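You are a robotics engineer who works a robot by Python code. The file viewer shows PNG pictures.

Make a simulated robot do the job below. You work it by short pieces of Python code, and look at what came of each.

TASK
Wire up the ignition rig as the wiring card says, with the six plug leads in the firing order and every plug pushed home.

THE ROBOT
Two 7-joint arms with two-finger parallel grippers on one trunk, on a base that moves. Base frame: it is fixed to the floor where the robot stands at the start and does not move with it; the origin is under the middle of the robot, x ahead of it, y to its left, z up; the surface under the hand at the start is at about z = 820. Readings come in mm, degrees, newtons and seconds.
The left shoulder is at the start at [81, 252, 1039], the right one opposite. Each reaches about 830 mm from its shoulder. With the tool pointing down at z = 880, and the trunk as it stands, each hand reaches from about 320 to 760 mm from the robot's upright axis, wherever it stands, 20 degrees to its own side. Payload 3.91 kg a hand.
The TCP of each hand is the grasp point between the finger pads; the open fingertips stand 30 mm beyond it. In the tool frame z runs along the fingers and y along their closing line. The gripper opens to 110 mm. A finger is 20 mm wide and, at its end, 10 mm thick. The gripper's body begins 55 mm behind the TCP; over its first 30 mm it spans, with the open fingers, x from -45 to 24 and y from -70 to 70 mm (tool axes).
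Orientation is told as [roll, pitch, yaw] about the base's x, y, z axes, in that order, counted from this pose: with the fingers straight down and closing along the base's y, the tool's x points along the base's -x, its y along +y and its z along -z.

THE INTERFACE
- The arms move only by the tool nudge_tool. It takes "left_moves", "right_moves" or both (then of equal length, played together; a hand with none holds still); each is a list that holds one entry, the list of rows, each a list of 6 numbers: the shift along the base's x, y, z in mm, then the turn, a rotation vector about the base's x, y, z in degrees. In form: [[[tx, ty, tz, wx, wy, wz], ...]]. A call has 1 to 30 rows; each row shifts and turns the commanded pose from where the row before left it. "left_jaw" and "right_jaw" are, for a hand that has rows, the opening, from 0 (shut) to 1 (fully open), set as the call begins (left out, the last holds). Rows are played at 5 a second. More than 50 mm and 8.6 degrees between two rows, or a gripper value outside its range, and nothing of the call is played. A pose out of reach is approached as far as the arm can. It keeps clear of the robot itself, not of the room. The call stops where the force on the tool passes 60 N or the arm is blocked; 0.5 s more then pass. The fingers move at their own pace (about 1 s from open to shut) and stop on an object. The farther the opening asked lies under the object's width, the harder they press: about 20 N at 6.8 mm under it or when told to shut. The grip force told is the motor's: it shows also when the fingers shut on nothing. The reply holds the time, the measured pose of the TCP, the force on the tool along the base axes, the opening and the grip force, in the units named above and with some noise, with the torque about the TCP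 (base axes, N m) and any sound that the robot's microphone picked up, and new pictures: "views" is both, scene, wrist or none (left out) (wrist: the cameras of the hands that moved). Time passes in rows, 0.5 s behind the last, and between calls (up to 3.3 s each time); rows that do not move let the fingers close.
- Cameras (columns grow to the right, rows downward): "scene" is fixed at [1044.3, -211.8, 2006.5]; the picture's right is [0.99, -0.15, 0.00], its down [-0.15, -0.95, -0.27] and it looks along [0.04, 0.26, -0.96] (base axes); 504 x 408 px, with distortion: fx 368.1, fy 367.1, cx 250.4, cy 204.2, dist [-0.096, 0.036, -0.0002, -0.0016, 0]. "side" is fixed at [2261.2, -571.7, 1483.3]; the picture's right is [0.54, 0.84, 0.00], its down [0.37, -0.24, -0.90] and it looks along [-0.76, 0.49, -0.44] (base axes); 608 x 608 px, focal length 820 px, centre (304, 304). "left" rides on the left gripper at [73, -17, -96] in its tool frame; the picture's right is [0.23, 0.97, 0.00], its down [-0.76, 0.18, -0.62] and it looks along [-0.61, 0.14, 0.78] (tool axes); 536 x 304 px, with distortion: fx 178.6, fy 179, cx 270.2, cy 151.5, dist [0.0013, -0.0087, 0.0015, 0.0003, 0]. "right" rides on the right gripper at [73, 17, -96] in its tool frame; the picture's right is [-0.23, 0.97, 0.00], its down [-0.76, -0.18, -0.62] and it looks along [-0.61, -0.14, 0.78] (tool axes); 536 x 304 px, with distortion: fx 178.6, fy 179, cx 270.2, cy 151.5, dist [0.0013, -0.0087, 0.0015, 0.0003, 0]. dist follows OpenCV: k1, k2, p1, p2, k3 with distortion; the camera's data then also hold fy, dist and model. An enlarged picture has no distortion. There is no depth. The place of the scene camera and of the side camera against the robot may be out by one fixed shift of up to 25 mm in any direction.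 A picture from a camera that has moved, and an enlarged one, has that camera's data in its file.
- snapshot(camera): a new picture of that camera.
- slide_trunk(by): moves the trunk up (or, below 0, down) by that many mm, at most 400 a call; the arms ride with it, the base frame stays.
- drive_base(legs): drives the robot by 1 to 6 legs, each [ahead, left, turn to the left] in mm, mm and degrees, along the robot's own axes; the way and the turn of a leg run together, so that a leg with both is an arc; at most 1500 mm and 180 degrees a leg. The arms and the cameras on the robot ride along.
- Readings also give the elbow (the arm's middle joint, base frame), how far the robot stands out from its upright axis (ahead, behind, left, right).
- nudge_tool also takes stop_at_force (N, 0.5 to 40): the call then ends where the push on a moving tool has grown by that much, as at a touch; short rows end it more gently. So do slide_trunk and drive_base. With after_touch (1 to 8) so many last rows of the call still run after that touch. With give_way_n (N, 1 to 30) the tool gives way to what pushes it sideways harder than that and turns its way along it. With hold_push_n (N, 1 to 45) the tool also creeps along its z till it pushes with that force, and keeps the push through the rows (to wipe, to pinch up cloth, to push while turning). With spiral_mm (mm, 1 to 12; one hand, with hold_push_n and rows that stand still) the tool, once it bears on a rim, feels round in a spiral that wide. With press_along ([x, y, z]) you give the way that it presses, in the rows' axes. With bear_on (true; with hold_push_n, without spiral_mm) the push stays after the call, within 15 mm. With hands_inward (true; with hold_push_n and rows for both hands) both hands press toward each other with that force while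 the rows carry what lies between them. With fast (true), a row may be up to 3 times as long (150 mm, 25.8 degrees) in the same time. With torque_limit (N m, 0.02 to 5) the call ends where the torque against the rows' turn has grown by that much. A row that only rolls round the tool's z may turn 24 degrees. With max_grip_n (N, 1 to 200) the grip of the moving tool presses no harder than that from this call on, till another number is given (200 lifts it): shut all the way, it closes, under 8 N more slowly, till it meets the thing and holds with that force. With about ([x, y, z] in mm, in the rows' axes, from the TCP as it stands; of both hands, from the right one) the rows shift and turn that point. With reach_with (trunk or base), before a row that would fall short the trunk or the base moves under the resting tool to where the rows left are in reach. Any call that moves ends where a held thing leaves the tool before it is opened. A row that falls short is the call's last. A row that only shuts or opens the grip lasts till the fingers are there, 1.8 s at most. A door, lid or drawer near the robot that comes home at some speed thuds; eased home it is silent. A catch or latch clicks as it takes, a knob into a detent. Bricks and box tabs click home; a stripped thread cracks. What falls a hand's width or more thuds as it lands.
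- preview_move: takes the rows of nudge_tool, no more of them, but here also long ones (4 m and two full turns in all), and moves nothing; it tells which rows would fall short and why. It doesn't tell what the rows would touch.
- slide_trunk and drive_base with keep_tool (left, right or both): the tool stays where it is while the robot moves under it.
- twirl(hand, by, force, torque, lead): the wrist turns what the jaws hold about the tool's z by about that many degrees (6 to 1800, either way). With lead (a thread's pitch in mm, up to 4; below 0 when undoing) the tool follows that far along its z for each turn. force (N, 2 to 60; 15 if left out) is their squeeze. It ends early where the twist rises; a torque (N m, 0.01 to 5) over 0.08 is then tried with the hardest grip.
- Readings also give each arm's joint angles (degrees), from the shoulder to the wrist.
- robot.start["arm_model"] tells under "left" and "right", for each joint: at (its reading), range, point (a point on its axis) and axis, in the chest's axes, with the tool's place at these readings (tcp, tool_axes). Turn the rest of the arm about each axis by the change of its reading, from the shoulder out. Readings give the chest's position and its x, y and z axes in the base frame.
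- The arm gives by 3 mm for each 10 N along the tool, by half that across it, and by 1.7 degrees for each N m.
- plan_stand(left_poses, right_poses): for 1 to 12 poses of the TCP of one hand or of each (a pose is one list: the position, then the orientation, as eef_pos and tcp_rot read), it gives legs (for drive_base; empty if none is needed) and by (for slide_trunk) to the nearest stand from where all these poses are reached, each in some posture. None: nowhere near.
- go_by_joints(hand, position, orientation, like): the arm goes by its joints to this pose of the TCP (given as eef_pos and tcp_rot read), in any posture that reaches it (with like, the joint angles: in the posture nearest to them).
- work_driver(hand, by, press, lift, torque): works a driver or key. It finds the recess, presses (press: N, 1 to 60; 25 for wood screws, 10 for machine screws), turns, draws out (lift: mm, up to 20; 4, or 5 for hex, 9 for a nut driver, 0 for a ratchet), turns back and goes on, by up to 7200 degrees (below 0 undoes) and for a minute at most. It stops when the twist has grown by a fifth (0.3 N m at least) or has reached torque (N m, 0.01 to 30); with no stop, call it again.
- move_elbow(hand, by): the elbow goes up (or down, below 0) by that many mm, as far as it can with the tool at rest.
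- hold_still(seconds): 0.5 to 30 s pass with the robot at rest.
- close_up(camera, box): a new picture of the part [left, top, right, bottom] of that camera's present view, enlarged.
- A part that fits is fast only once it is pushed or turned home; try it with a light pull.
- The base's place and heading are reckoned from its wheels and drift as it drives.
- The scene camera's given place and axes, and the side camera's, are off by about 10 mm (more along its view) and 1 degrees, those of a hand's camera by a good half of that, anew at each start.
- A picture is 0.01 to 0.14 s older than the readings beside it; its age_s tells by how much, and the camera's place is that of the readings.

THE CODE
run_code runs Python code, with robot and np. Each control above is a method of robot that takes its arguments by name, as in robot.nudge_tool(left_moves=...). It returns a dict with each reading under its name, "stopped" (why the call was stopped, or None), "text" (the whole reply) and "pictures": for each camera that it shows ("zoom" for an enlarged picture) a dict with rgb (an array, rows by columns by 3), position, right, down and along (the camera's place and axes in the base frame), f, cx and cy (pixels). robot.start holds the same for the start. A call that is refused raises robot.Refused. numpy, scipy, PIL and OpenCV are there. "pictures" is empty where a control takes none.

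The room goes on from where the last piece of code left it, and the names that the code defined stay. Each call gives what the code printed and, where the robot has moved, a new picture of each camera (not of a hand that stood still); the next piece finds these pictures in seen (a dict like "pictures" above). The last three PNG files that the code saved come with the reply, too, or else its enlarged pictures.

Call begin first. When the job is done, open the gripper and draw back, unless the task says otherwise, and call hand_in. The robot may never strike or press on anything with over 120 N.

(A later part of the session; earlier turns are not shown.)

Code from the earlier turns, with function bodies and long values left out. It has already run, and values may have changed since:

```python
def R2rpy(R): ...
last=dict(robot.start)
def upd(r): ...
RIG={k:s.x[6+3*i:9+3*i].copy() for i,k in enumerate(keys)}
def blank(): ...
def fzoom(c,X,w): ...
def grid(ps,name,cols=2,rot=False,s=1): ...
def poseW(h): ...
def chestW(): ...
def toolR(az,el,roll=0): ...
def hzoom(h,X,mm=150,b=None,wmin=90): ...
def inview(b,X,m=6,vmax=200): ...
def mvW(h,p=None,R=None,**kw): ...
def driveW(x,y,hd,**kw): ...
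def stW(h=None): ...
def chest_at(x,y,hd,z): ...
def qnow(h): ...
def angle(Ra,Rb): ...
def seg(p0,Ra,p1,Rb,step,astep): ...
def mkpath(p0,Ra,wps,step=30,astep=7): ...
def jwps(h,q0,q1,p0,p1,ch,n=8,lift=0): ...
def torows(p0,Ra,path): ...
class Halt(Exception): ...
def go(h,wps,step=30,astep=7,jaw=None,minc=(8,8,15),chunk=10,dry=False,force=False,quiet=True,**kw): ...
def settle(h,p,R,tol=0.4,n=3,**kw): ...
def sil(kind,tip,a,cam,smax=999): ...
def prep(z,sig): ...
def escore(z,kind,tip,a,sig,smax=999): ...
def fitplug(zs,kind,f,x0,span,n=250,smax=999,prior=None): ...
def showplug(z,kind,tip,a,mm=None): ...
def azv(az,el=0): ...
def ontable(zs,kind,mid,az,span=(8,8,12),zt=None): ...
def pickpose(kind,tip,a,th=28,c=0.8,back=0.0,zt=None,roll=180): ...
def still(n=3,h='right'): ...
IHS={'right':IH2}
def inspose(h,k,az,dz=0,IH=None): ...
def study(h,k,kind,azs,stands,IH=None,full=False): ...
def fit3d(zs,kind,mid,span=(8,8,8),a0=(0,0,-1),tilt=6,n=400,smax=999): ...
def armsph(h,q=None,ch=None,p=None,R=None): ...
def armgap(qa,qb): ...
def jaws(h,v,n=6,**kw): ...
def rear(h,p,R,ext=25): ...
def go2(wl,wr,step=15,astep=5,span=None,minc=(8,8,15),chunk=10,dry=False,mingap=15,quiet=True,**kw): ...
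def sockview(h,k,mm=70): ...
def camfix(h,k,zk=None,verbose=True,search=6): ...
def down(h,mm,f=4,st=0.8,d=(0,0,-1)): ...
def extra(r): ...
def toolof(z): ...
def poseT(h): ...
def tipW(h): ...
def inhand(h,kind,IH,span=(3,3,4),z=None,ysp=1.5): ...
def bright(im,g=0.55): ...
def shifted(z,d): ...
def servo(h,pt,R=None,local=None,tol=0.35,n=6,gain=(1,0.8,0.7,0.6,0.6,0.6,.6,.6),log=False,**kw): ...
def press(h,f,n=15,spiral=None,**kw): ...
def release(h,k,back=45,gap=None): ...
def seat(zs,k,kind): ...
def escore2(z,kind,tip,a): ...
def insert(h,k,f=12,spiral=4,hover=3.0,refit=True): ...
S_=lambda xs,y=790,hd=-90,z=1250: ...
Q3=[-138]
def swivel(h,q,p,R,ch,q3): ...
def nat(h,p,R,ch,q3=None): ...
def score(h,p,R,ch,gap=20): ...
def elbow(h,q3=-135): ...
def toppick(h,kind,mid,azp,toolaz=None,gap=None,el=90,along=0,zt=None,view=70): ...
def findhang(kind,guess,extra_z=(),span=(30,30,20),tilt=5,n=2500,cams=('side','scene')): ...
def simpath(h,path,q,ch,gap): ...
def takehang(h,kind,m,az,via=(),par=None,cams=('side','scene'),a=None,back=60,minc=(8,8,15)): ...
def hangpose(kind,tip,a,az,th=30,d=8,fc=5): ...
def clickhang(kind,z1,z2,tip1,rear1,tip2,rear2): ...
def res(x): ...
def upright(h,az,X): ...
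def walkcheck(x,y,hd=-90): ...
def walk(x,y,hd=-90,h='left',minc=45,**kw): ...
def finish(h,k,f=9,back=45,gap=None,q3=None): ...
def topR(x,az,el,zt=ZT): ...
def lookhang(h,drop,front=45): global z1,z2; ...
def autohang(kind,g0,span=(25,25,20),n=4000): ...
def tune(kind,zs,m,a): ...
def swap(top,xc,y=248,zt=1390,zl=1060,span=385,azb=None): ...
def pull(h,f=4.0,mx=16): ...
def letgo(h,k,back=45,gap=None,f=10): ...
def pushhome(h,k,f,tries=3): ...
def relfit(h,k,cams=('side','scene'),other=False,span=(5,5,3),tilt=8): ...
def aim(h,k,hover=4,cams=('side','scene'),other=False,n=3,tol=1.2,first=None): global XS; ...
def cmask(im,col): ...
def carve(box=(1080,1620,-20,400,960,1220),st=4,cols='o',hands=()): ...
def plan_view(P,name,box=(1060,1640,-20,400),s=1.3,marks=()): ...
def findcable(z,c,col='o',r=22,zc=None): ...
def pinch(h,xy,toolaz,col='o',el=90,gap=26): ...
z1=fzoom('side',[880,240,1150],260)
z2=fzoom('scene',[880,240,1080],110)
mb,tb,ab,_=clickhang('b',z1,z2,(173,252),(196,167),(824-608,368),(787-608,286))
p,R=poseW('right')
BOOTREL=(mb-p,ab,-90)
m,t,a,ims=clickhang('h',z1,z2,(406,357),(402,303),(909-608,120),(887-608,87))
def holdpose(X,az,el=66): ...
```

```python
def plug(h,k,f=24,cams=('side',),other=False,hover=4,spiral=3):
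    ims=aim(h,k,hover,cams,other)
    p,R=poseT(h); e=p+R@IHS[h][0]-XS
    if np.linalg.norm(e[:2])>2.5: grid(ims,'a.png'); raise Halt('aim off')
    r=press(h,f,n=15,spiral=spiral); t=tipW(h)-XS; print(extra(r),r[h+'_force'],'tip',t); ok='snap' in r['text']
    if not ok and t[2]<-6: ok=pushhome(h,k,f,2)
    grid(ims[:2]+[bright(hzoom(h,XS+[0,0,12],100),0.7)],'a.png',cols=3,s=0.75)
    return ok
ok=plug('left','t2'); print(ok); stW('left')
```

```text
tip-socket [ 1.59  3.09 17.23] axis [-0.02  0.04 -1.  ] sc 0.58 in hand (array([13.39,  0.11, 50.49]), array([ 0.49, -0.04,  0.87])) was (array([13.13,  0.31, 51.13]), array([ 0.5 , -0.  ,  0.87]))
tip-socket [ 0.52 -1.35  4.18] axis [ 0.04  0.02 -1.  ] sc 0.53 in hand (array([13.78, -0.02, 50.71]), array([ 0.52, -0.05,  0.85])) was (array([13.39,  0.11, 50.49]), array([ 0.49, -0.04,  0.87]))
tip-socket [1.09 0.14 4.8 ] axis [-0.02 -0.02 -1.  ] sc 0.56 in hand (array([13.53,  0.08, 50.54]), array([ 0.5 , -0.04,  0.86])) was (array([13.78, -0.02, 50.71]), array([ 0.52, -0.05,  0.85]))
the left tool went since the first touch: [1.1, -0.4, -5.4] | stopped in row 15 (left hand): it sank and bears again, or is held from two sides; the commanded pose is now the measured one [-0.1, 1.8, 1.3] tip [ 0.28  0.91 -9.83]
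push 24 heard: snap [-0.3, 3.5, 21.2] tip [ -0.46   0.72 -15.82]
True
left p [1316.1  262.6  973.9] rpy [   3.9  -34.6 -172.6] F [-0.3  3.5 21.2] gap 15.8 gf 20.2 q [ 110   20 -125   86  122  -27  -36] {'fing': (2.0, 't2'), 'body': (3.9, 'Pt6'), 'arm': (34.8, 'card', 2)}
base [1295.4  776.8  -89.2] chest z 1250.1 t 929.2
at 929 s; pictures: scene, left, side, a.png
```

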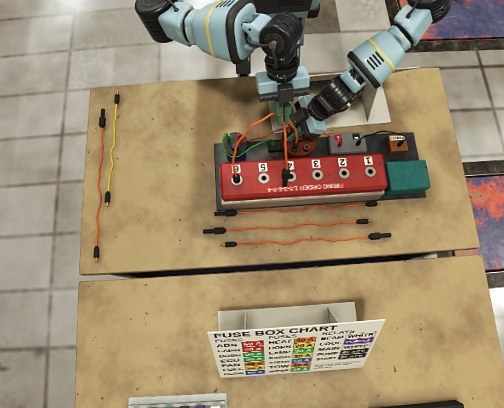

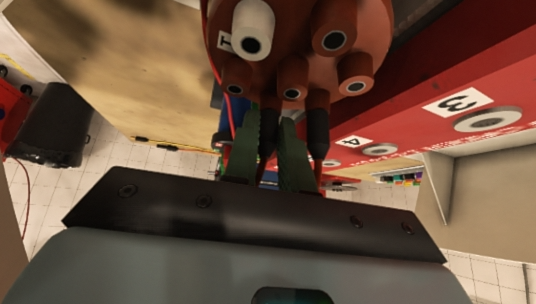

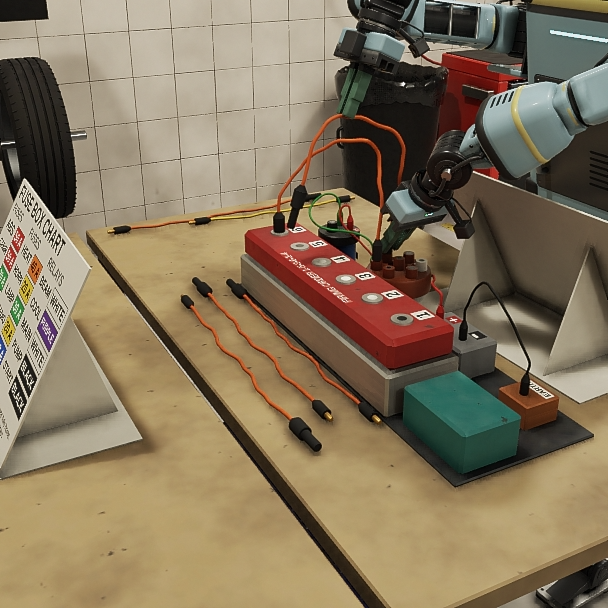

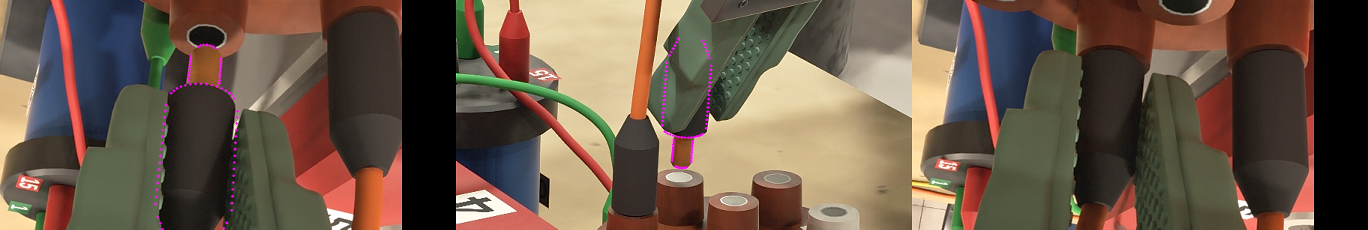

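```python
stW()
ok=pull('left',4)
if ok:
    im=letgo('left','t2',gap=21.5)
    stW('left')
    grid([im,fzoom('side',[1300,200,1080],260)],'a.png')
```

```text
left p [1316.1  262.6  973.9] rpy [   3.9  -34.6 -172.6] F [-0.3  3.5 21.2] gap 15.8 gf 20.2 q [ 110   20 -125   86  122  -27  -36] {'fing': (2.0, 't2'), 'body': (3.9, 'Pt6'), 'arm': (34.8, 'card', 2)}
right p [1261.   202.8 1203.5] rpy [ -0.  -24.4 -85. ] F [ 0.6 -0.2 -0.7] gap 5.3 gf 20.1 q [108  13 -78  76  73 -92  57] {'fing': (188.8, 'card'), 'body': (157.4, 'card'), 'arm': (220.2, 'card', 0)}
base [1295.4  776.8  -89.2] chest z 1250.1 t 929.2
pull True [(16.0, 0.6), (13.8, 0.5), (10.0, 0.5), (6.3, -0.5), (2.5, -0.1), (0.7, 0.8), (-0.2, 0.9), (-1.5, 0.5), (-5.7, 1.0)]
t2 stands proud by -0.75 sc 0.62
left p [1340.2  268.7 1008.9] rpy [   3.9  -33.5 -172.8] F [0.8 0.6 0.3] gap 21.9 gf 0.0 q [ 114   24 -123   92  120  -31  -34] {'fing': (12.0, 'Pt6'), 'body': (25.7, 'card'), 'arm': (52.2, 'card', 0)}
base [1295.4  776.8  -89.2] chest z 1249.8 t 942.7
at 943 s; pictures: scene, left, side, a.png
```

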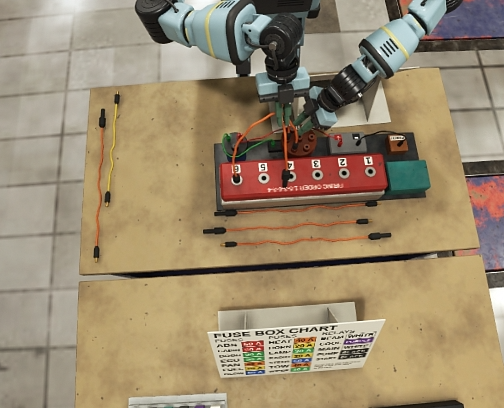

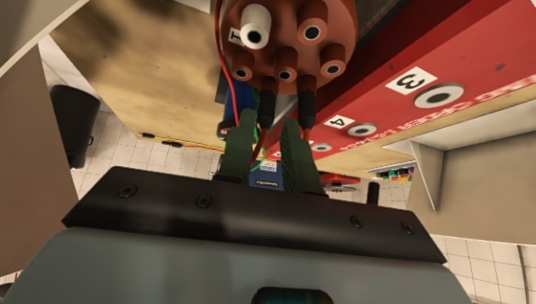

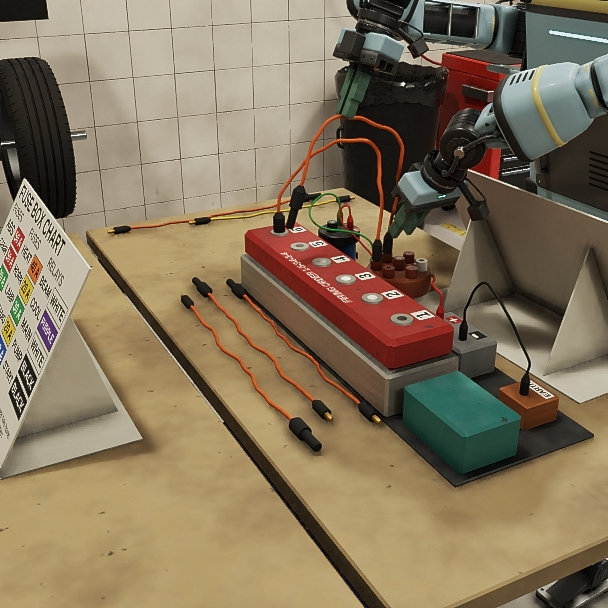

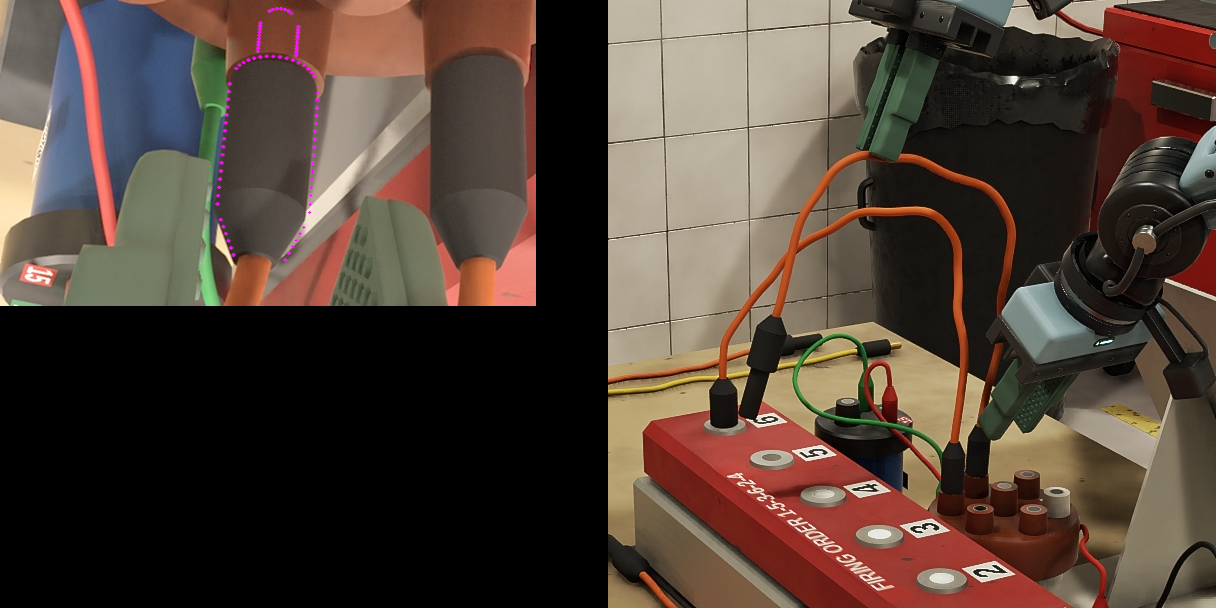

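```python
p,R=poseW('left')
go('left',[(p+[45,-8,35],None),([1470,240,1120],toolR(-172,55)),([1560,200,1160],toolR(-172,55))],step=15,stop_at_force=4)
stW()
IHb=hangpose('b',np.zeros(3),np.array([0,0,-1.]),180,29,8.5,6)[2]
print(IHb,Q3)
study('left','w2','b',[-200,-180,-160,-140,-120],S_([1250,1300,1350,1400],778),IHb)
blank()
```

```text
left p [1563.1  197.6 1159.6] rpy [  -0.5  -35.2 -171.7] F [-0.1  0.  -1.1] gap 21.9 gf 0.1 q [ 118   42 -111   65  138  -72  -67] {'fing': (163.8, 'card'), 'body': (148.3, 'card'), 'arm': (173.4, 'card', 3)}
right p [1261.6  200.  1202.6] rpy [ -0.  -24.3 -85. ] F [ 0.7  0.5 -0.8] gap 5.3 gf 19.8 q [107  13 -78  76  73 -92  56] {'fing': (190.9, 'card'), 'body': (157.5, 'card'), 'arm': (220.9, 'card', 0)}
base [1295.4  776.8  -89.2] chest z 1253.4 t 954.8
(array([22.72,  0.  , 71.49]), array([0.48, 0.  , 0.87])) [-100]
left w2 (1250, 778, -90, 1250) -200:-99/f8red/b26red -180:-14/f8red/b26red -160:56/f8red/b26red -140:49/f8red/b26red -120:46/f8red/b26red
left w2 (1300, 778, -90, 1250) -200:-99 -180:9 -160:59 -140:52 -120:49
left w2 (1350, 778, -90, 1250) -200:-99 -180:1 -160:61 -140:54 -120:51
left w2 (1400, 778, -90, 1250) -200:-99 -180:-99 -160:62 -140:55 -120:52
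at 955 s; pictures: scene, left, side, z.png
```

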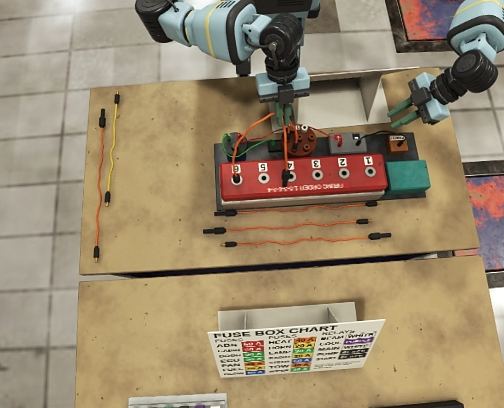

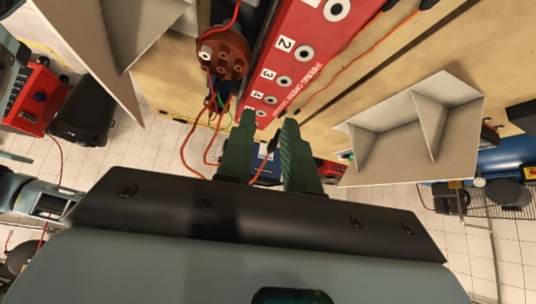

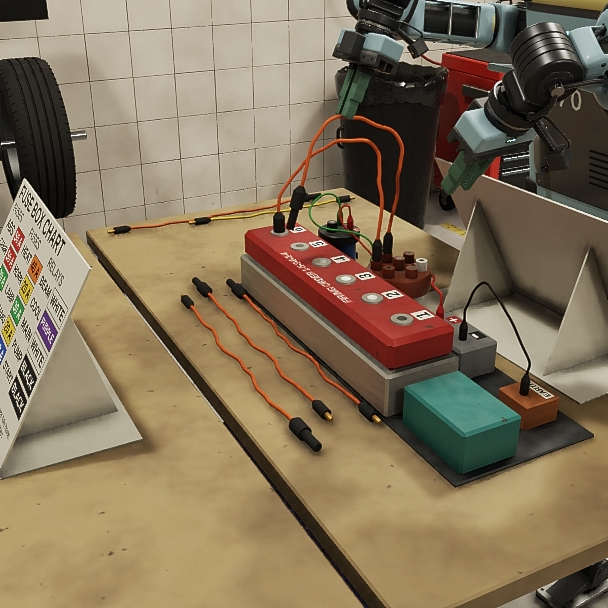

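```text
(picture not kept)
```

```python
go2([([1600,190,1160],toolR(-168,57))],[holdpose([1372,205,1188],-55)],step=12,astep=4)
upd(robot.hold_still(seconds=4))
stW('right')
g0=lookhang('right',125,100)
```

```text
right p [1365.   214.7 1211. ] rpy [  0.2 -23.9 -55.3] F [ 0.7 -0.3  0. ] gap 5.3 gf 19.8 q [106   1 -74  64  77 -86  28] {'fing': (178.3, 'card'), 'body': (163.9, 'card'), 'arm': (205.3, 'card', 4)}
base [1295.4  776.8  -89.2] chest z 1253.4 t 962.4
[1434.66  115.74 1038.61]
at 962 s; pictures: scene, right, left, side, a.png
```

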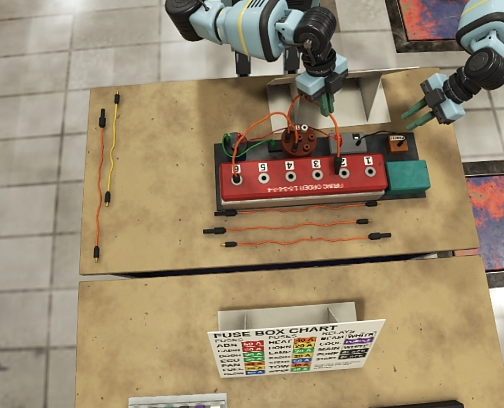

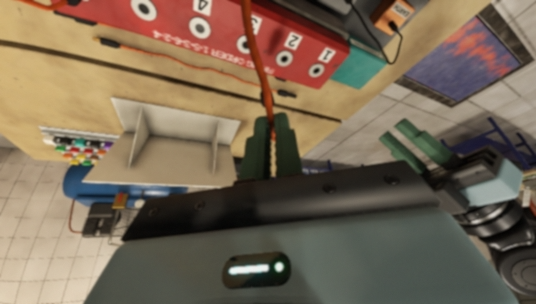

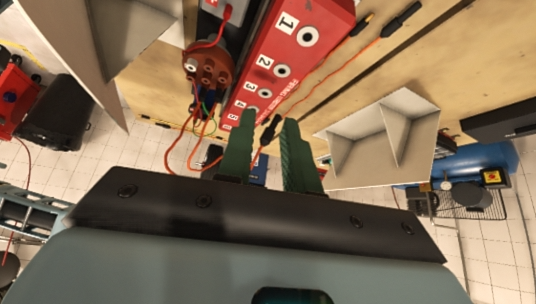

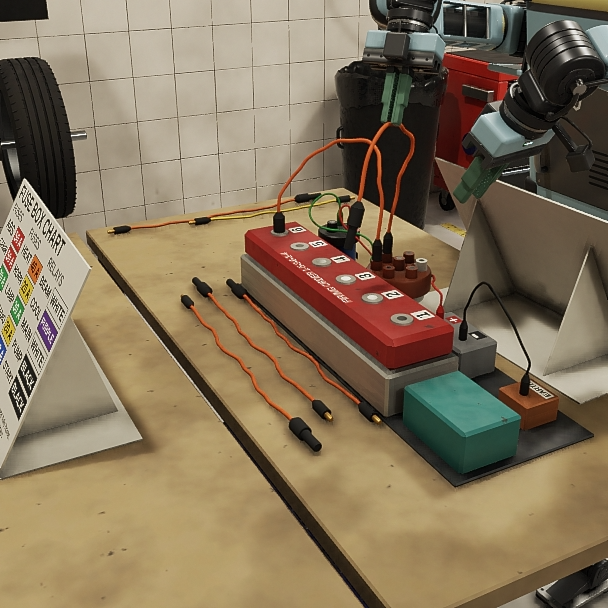

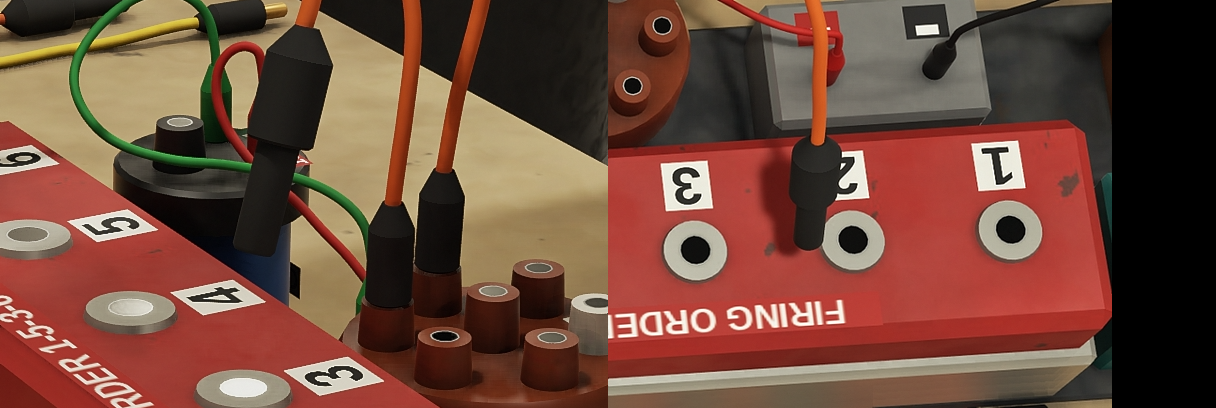

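```python
m,t,a,ims=clickhang('b',z1,z2,(254,348),(305,128),(808-608,240),(818-608,143))
grid(ims,'a.png')
for az in (-200,-180,-170,-160,-150,-140):
    pg,Rg,IH=hangpose('b',t,a,az,29,8.5,6); print(az,pg,R2rpy(Rg),score('left',pg,Rg,chestW(),40))
```

```text
hang [1410.35  124.73 1063.95] [ 0.1  -0.32 -0.94] sc 0.71 len 72.1
-200 [1421.67  127.69 1088.85] [ 16.19 -15.87 153.75] (76, array([ 105.,   15., -100.,   43.,  115.,  -71.,  -89.]), (137.3, 'card', 4))
-180 [1422.64  132.49 1087.31] [ 20.32 -21.39 171.26] (126, array([ 105.,   23., -100.,   61.,  107.,  -58.,  -61.]), (125.5, 'card', 4))
-170 [1422.46  134.92 1086.45] [  21.71  -24.53 -179.88] (120, array([ 105.,   26., -100.,   68.,  101.,  -52.,  -46.]), (119.9, 'card', 4))
-160 [1421.84  137.26 1085.58] [  22.58  -27.84 -170.86] (114, array([ 105.,   28., -100.,   74.,   92.,  -49.,  -29.]), (114.0, 'card', 4))
-150 [1420.8   139.45 1084.71] [  22.86  -31.22 -161.58] (108, array([ 105.,   30., -101.,   79.,   83.,  -46.,  -11.]), (107.6, 'card', 3))
-140 [1419.37  141.43 1083.87] [  22.48  -34.6  -151.97] (100, array([ 104.,   30., -100.,   83.,   72.,  -47.,    6.]), (99.7, 'card', 3))
at 962 s; pictures: a.png
```

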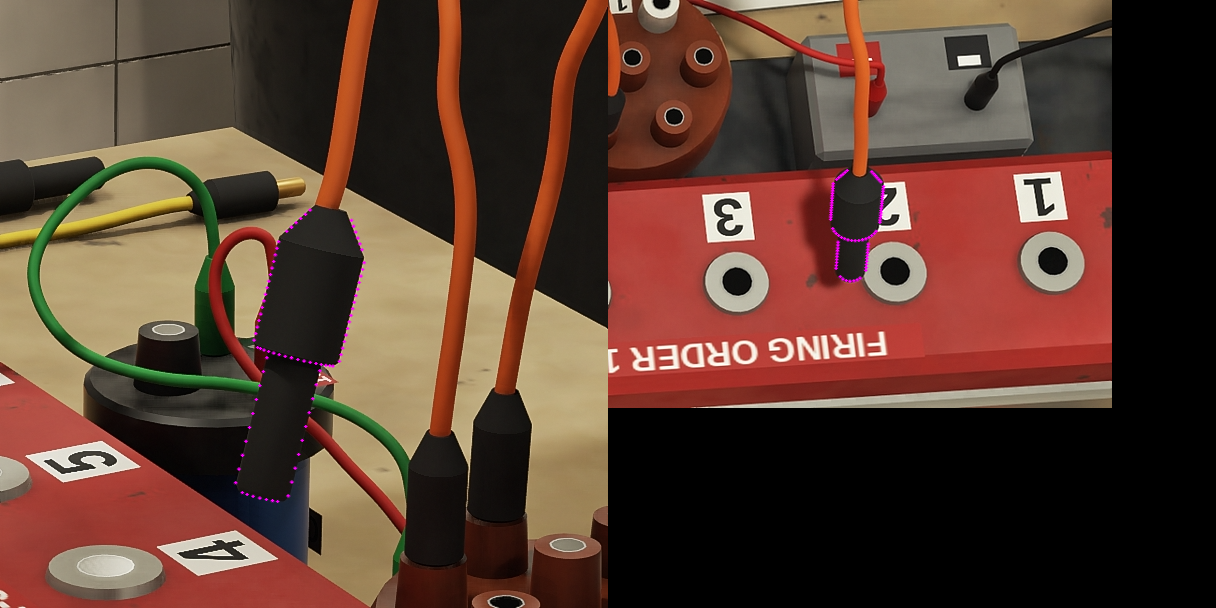

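```python
pg,Rg,IH=hangpose('b',t,a,-178,29,8.5,6)
go2([(pg+[90,0,40],Rg),(pg+[60,0,0],Rg),(pg,Rg)],[None]*3,dry=True)
takehang('left','b',m,-178,a=a,par=(29,8.5,6))
stW()
```

```text
plan2 16 ik True {'left': [113, 22, -115, 63, 120, -50, -62], 'right': [106, 1, -74, 64, 77, -86, 28]} lim 24 {'fing': (103.5, 'red', 'left', 11), 'body': (120.2, 'red', 'left', 11), 'arm': (138.3, 'card', 4, 'left', 11)} gap (35, 4, 0, 15) span 0 every row is in reach
hang [1410.92  124.88 1064.29] [ 0.11 -0.32 -0.94] sc 0.66
  offset in fingers [-0.72 -0.69 -1.03] sc 0.76
gap 20.5 in hand (array([21.87,  0.92, 71.45]), array([0.48, 0.01, 0.88])) sc 0.61
left p [1424.3  129.8 1086.1] rpy [ 20.1 -22.  173.1] F [ 0.7 -1.   0.1] gap 20.5 gf 20.0 q [ 113   22 -115   62  122  -50  -63] {'fing': (102.8, 'red'), 'body': (119.6, 'red'), 'arm': (141.8, 'card', 4)}
right p [1365.   214.7 1211. ] rpy [  0.2 -23.9 -55.2] F [ 0.   0.1 -0.8] gap 5.3 gf 19.8 q [107   1 -74  65  77 -87  29] {'fing': (178.2, 'card'), 'body': (163.9, 'card'), 'arm': (204.8, 'card', 4)}
base [1295.4  776.8  -89.2] chest z 1251.7 t 969.5
at 970 s; pictures: scene, left, side, a.png
```

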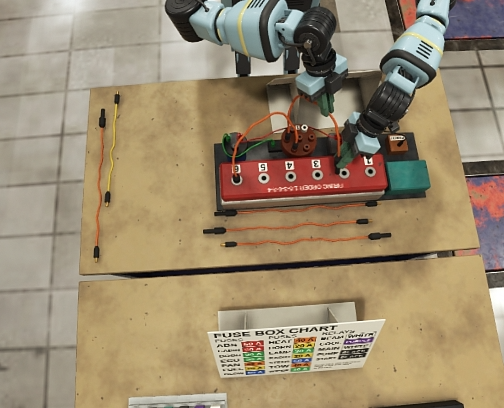

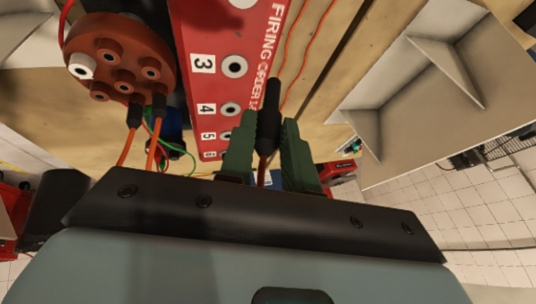

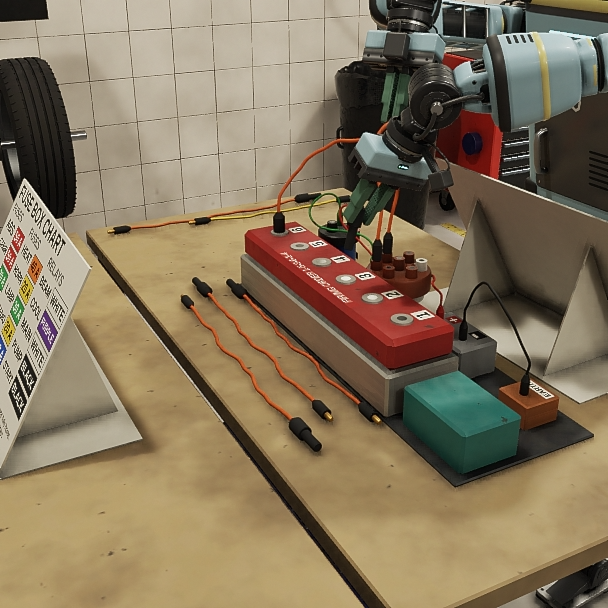

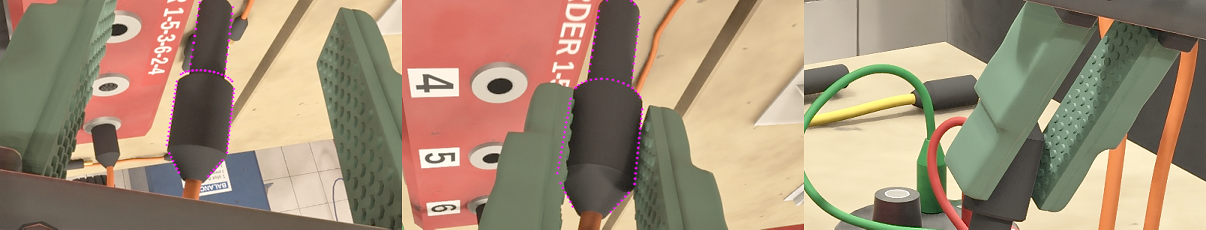

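```python
jaws('right',0.35,n=4)
p,R=poseW('right'); go('right',[(p+[-12,15,60],None),([1200,270,1330],toolR(-40,66))],step=20)
go('left',[inspose('left','w2',-165,45),inspose('left','w2',-163,12)],step=12,astep=5,stop_at_force=5)
stW()
ok=plug('left','w2',f=24,cams=('side','scene')); print(ok)
```

```text
left p [1470.4  134.9 1033.7] rpy [  -0.4  -28.5 -162.9] F [ 0.1 -0.3  0. ] gap 20.5 gf 20.3 q [ 105   22 -113   49  132  -60  -59] {'fing': (55.4, 'red'), 'body': (73.8, 'red'), 'arm': (101.1, 'card', 4)}
right p [1199.7  270.1 1331.2] rpy [ -0.1 -24.1 -40.2] F [0.  0.1 0.1] gap 38.4 gf 0.0 q [ 114   26  -63   83   94 -100   12] {'fing': (231.3, 'card'), 'body': (246.4, 'card'), 'arm': (340.1, 'card', 0)}
base [1295.4  776.8  -89.2] chest z 1250.1 t 978.2
tip-socket [ 0.34  2.72 12.88] axis [ 0.  0. -1.] sc 0.50 in hand (array([22.16,  0.58, 70.99]), array([0.48, 0.01, 0.88])) was (array([21.87,  0.92, 71.45]), array([0.48, 0.01, 0.88]))
tip-socket [ 0.77 -0.13  4.05] axis [ 0.02  0.   -1.  ] sc 0.50 in hand (array([22.28,  0.89, 70.36]), array([0.49, 0.01, 0.87])) was (array([22.16,  0.58, 70.99]), array([0.48, 0.01, 0.88]))
the left tool went since the first touch: [1.4, -0.3, -22.2] | heard: snap | stopped in row 15 (left hand): it sank and bears again, or is held from two sides; the commanded pose is now the measured one [-0.7, 4.8, 1.2] tip [ -1.28  -0.94 -37.3 ]
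True
at 984 s; pictures: scene, right, left, side, a.png
```

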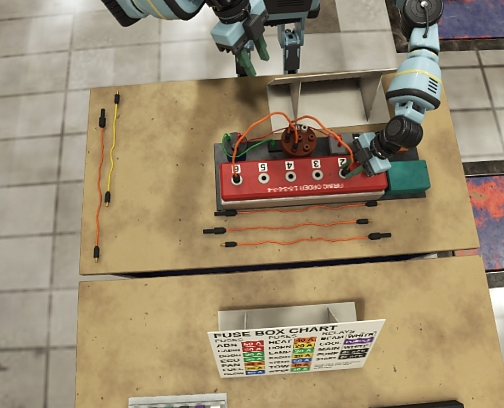

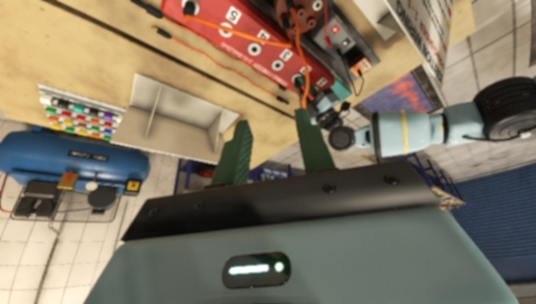

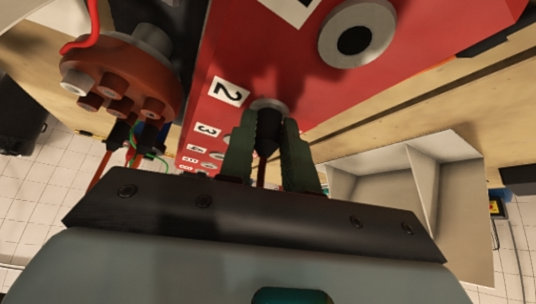

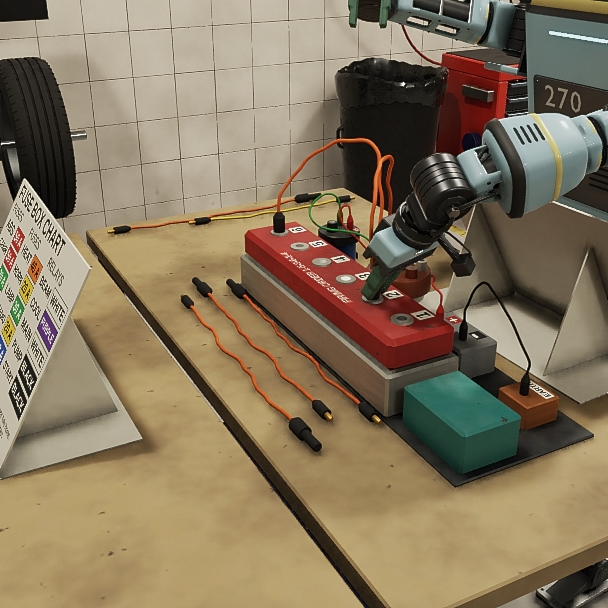

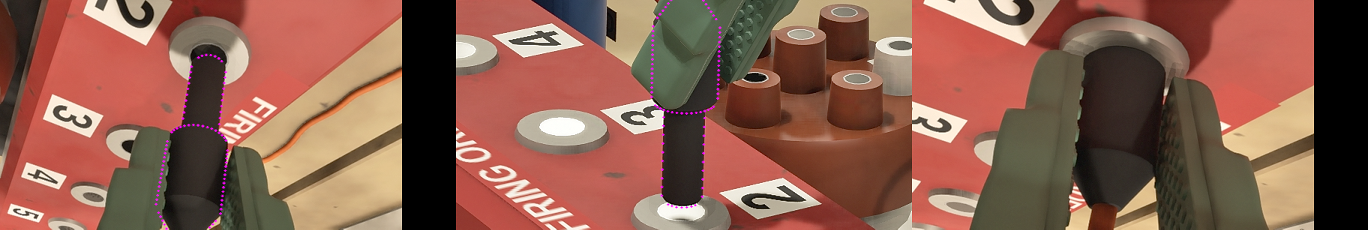

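```python
press('left',15,n=6)
ok=pull('left',4)
if ok:
    im=letgo('left','w2')
    p,R=poseW('left'); go('left',[(p+[50,10,50],None),([1620,230,1250],toolR(-150,60))],step=18,stop_at_force=4)
    P,zs=carve(); pv=plan_view(P,None)
    grid([im,fzoom('side',[1320,200,1050],260),pv],'a.png',cols=3,s=0.8); stW()
```

```text
pull True [(9.4, -0.8), (6.6, -0.8), (2.7, -1.7), (1.5, -1.7), (0.1, -1.6), (0.6, -0.4), (0.3, -0.4), (0.5, -0.1), (0.9, -0.0), (-0.7, 0.0), (-4.6, -1.4)]
w2 stands proud by 0.0 sc 0.63
left p [1619.7  228.4 1250.5] rpy [   0.2  -29.6 -149.9] F [0.9 0.7 0.3] gap 31.2 gf 0.1 q [ 132   52 -109   77  124  -76  -38] {'fing': (185.9, 'card'), 'body': (192.7, 'card'), 'arm': (244.1, 'card', 3)}
right p [1199.7  271.1 1329.9] rpy [ -0.1 -24.1 -40.1] F [0.1 0.8 0. ] gap 38.4 gf 0.0 q [ 114   26  -63   83   94 -100   12] {'fing': (229.7, 'card'), 'body': (244.9, 'card'), 'arm': (338.7, 'card', 0)}
base [1295.4  776.8  -89.2] chest z 1250.4 t 1013.5
at 1013 s; pictures: scene, left, side, a.png
```

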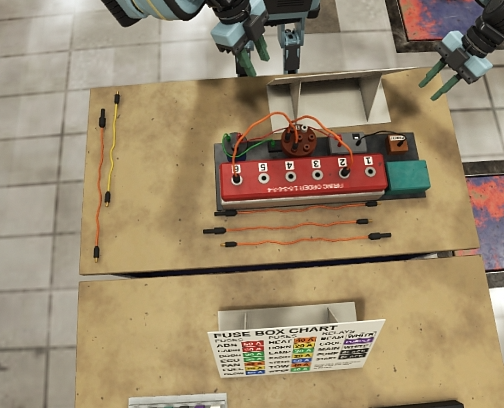

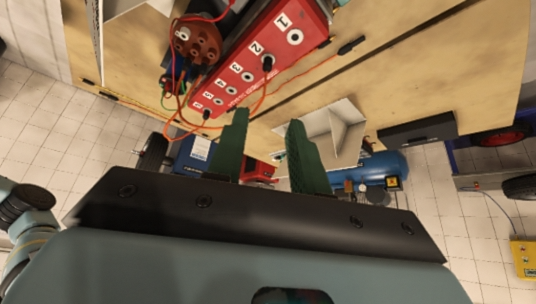

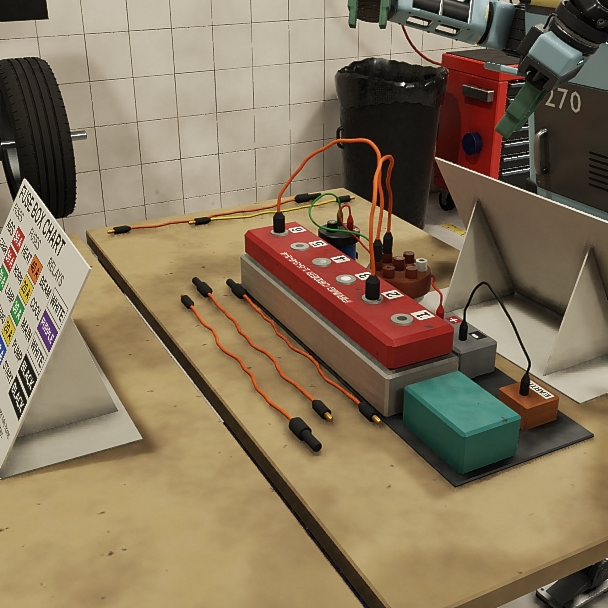

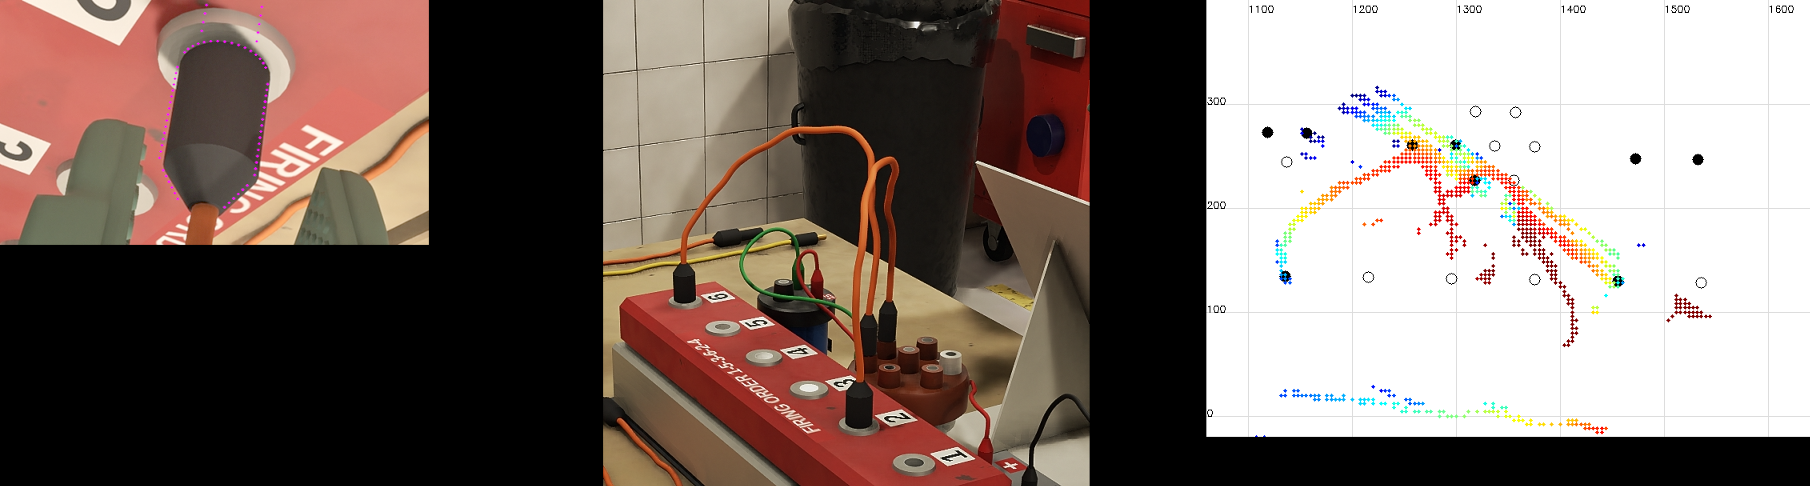

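```python
go2([([1520,260,1310],toolR(-140,65))],[([1120,300,1300],toolR(-70,70))],step=25)
walk(900,790,-90,'left')
z=fzoom('scene',[672,440,830],84)
x,sc,tip,a=ontable([z],'b',[672,435],90,span=(12,25,15)); print(x,sc,tip,a)
grid([showplug(z,'b',tip,a)],'a.png'); stW()
```

```text
walk 4.2s (209.0, 'card', 'left', 'fing') localize: too few ['F0']
located [901.1 792.3 -89.1]
[675.62 431.03  89.21] 0.7921494986876915 [676.32 481.37 830.5 ] [0.01 1.   0.  ]
left p [1127.9  273.2 1308.3] rpy [  -0.1  -25.4 -139.5] F [ 0.2 -0.4  0.2] gap 31.2 gf 0.1 q [ 140   43 -109   86  122  -76  -10] {'fing': (256.8, 'card'), 'body': (258.0, 'card'), 'arm': (305.2, 'card', 3)}
right p [ 729.5  308.8 1302.1] rpy [  0.1 -20.1 -69.6] F [-0.9 -0.2  0.2] gap 38.4 gf 0.1 q [ 116   38  -69   98   93 -103   41] {'fing': (450.9, 'table'), 'body': (470.9, 'table'), 'arm': (411.0, 'table', 10)}
base [901.1 792.3 -89.1] chest z 1251.1 t 1020.0
at 1020 s; pictures: scene, right, left, side, a.png
```

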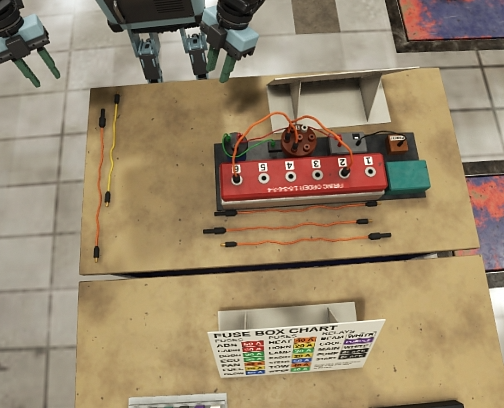

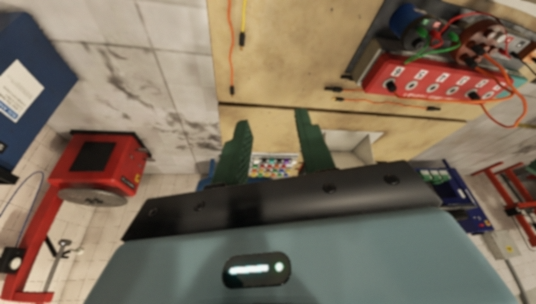

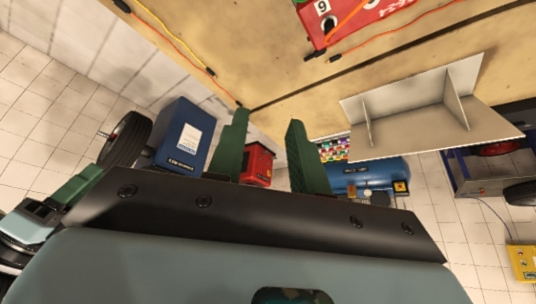

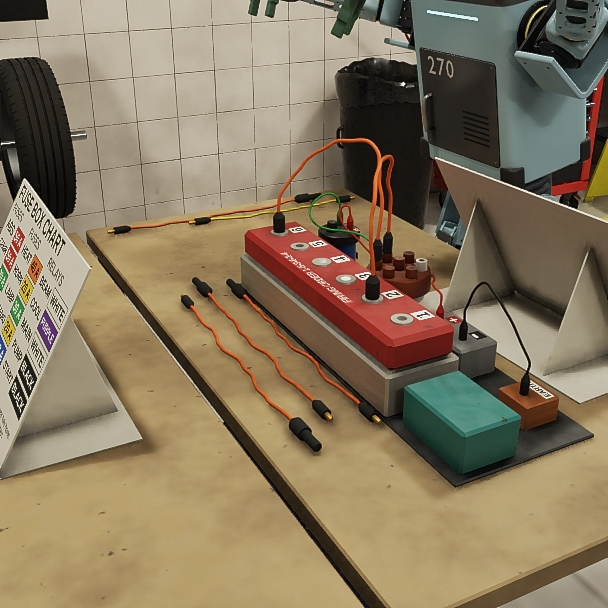

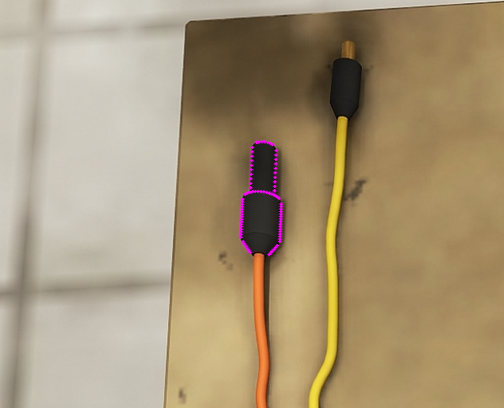

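```python
p,R=topR(x,-91,85); go('right',[(p+[0,0,250],R),(p+[0,0,20],R)],dry=True)
toppick('right','b',x[:2],x[2],-90,el=85); stW('right')
```

```text
plan right 17 ik True [ 74  54 -94 120  58 -75  74] lim 12 q6 75 {'fing': (21.2, 'table', 16), 'body': (42.9, 'table', 16), 'arm': (138.5, 'table', 0, 16)} every row is in reach
plug [677.64 429.46  89.11] sc 0.63
gap 20.6
right p [678.3 432.4 849.7] rpy [ -0.1  -4.9 -91. ] F [-1.1 -0.6  0.3] gap 20.6 gf 20.0 q [ 72  52 -94 118  56 -74  74] {'fing': (-0.6, 'table'), 'body': (21.2, 'table'), 'arm': (116.7, 'table', 0)}
base [900.8 792.3 -89.1] chest z 1249.6 t 1030.8
at 1031 s; pictures: scene, right, side, a.png
```

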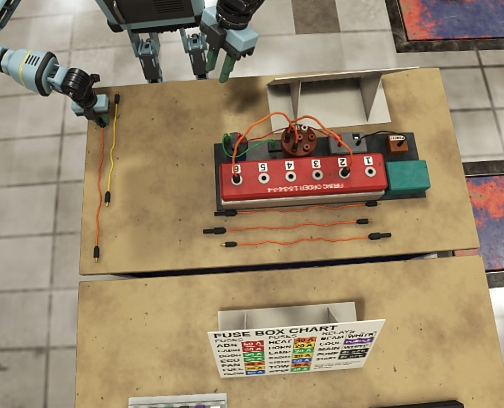

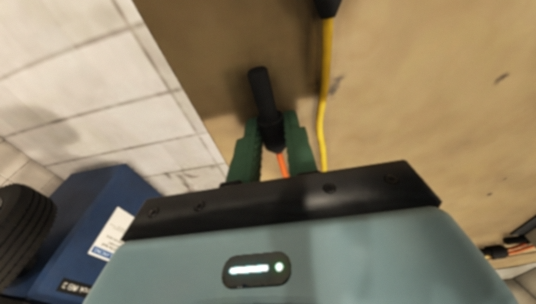

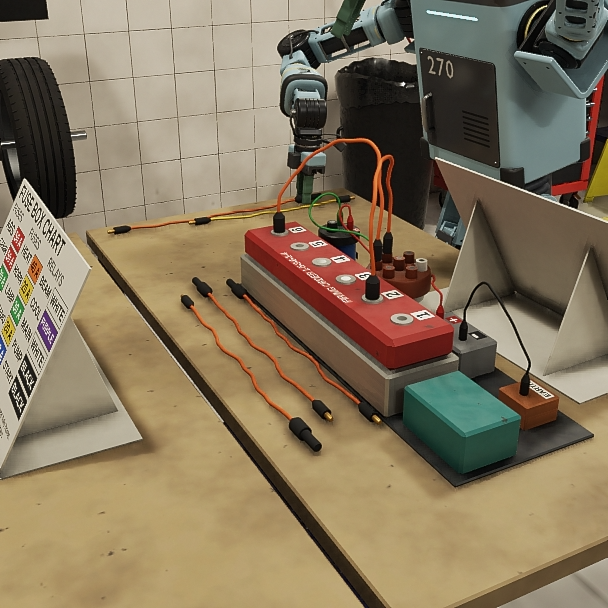

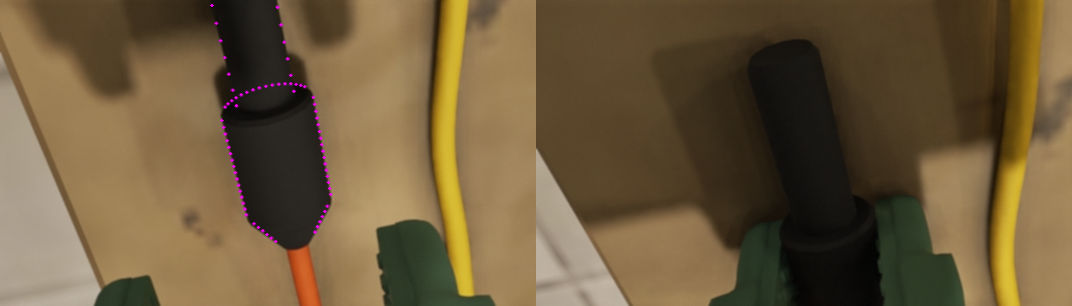

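```python
go('right',[([678,425,900],None)],step=15,minc=(-3,5,15))
go('right',[([678,370,1050],toolR(-90,80)),([680,270,1250],toolR(-85,70)),([690,250,1400],toolR(-70,60))],step=25)
go2([([1130,270,1250],toolR(-155,60))],[([820,260,1400],toolR(-20,58))],step=12,astep=4)
upd(robot.hold_still(seconds=8))
g0=lookhang('right',395,45); stW()
```

```text
[893.61 231.86 997.63]
left p [1132.5  271.5 1249.5] rpy [  -0.1  -29.9 -154.8] F [-0.3  0.6 -0.3] gap 31.2 gf 0.1 q [ 132   48 -107   89  124  -71  -28] {'fing': (215.1, 'card'), 'body': (188.6, 'card'), 'arm': (247.4, 'card', 3)}
right p [ 819.   259.6 1399.8] rpy [ -0.3 -31.8 -19.7] F [-0.1 -0.1 -1.2] gap 20.6 gf 20.0 q [ 120   20  -60   64  102 -100  -16] {'fing': (492.7, 'Pc1'), 'body': (513.5, 'Pc1'), 'arm': (415.9, 'table', 10)}
base [900.8 792.3 -89.1] chest z 1250.0 t 1051.7
at 1052 s; pictures: scene, right, left, side, a.png
```

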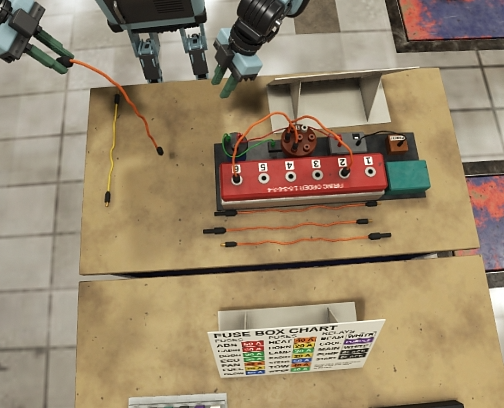

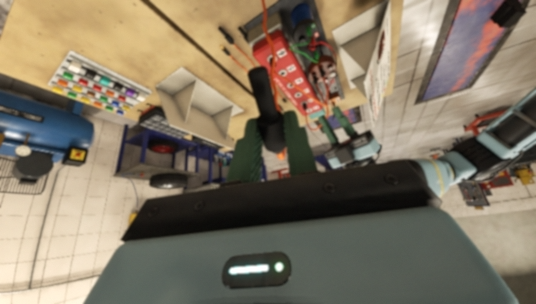

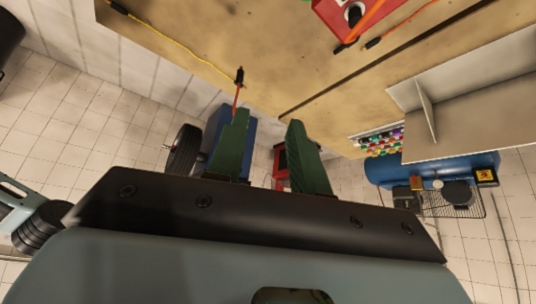

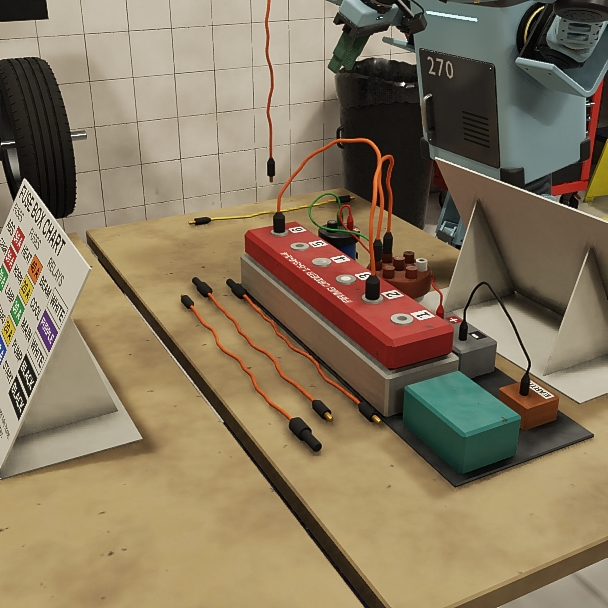

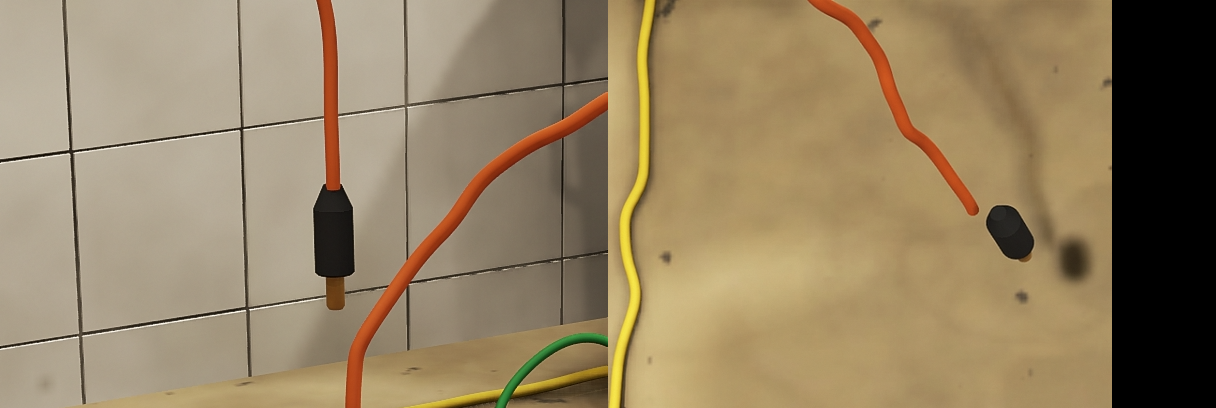

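```python
upd(robot.hold_still(seconds=15))
g0=lookhang('right',405,70)
m,t,a=autohang('h',g0,span=(30,30,25))
grid([showplug(z,'h',t,a) for z in (z1,z2)],'a.png')
```

```text
[917.07 223.21 987.63]
hang [916.12 229.92 989.99] [-0.01 -0.01 -1.  ] sc 0.85
at 1072 s; pictures: scene, side, a.png
```

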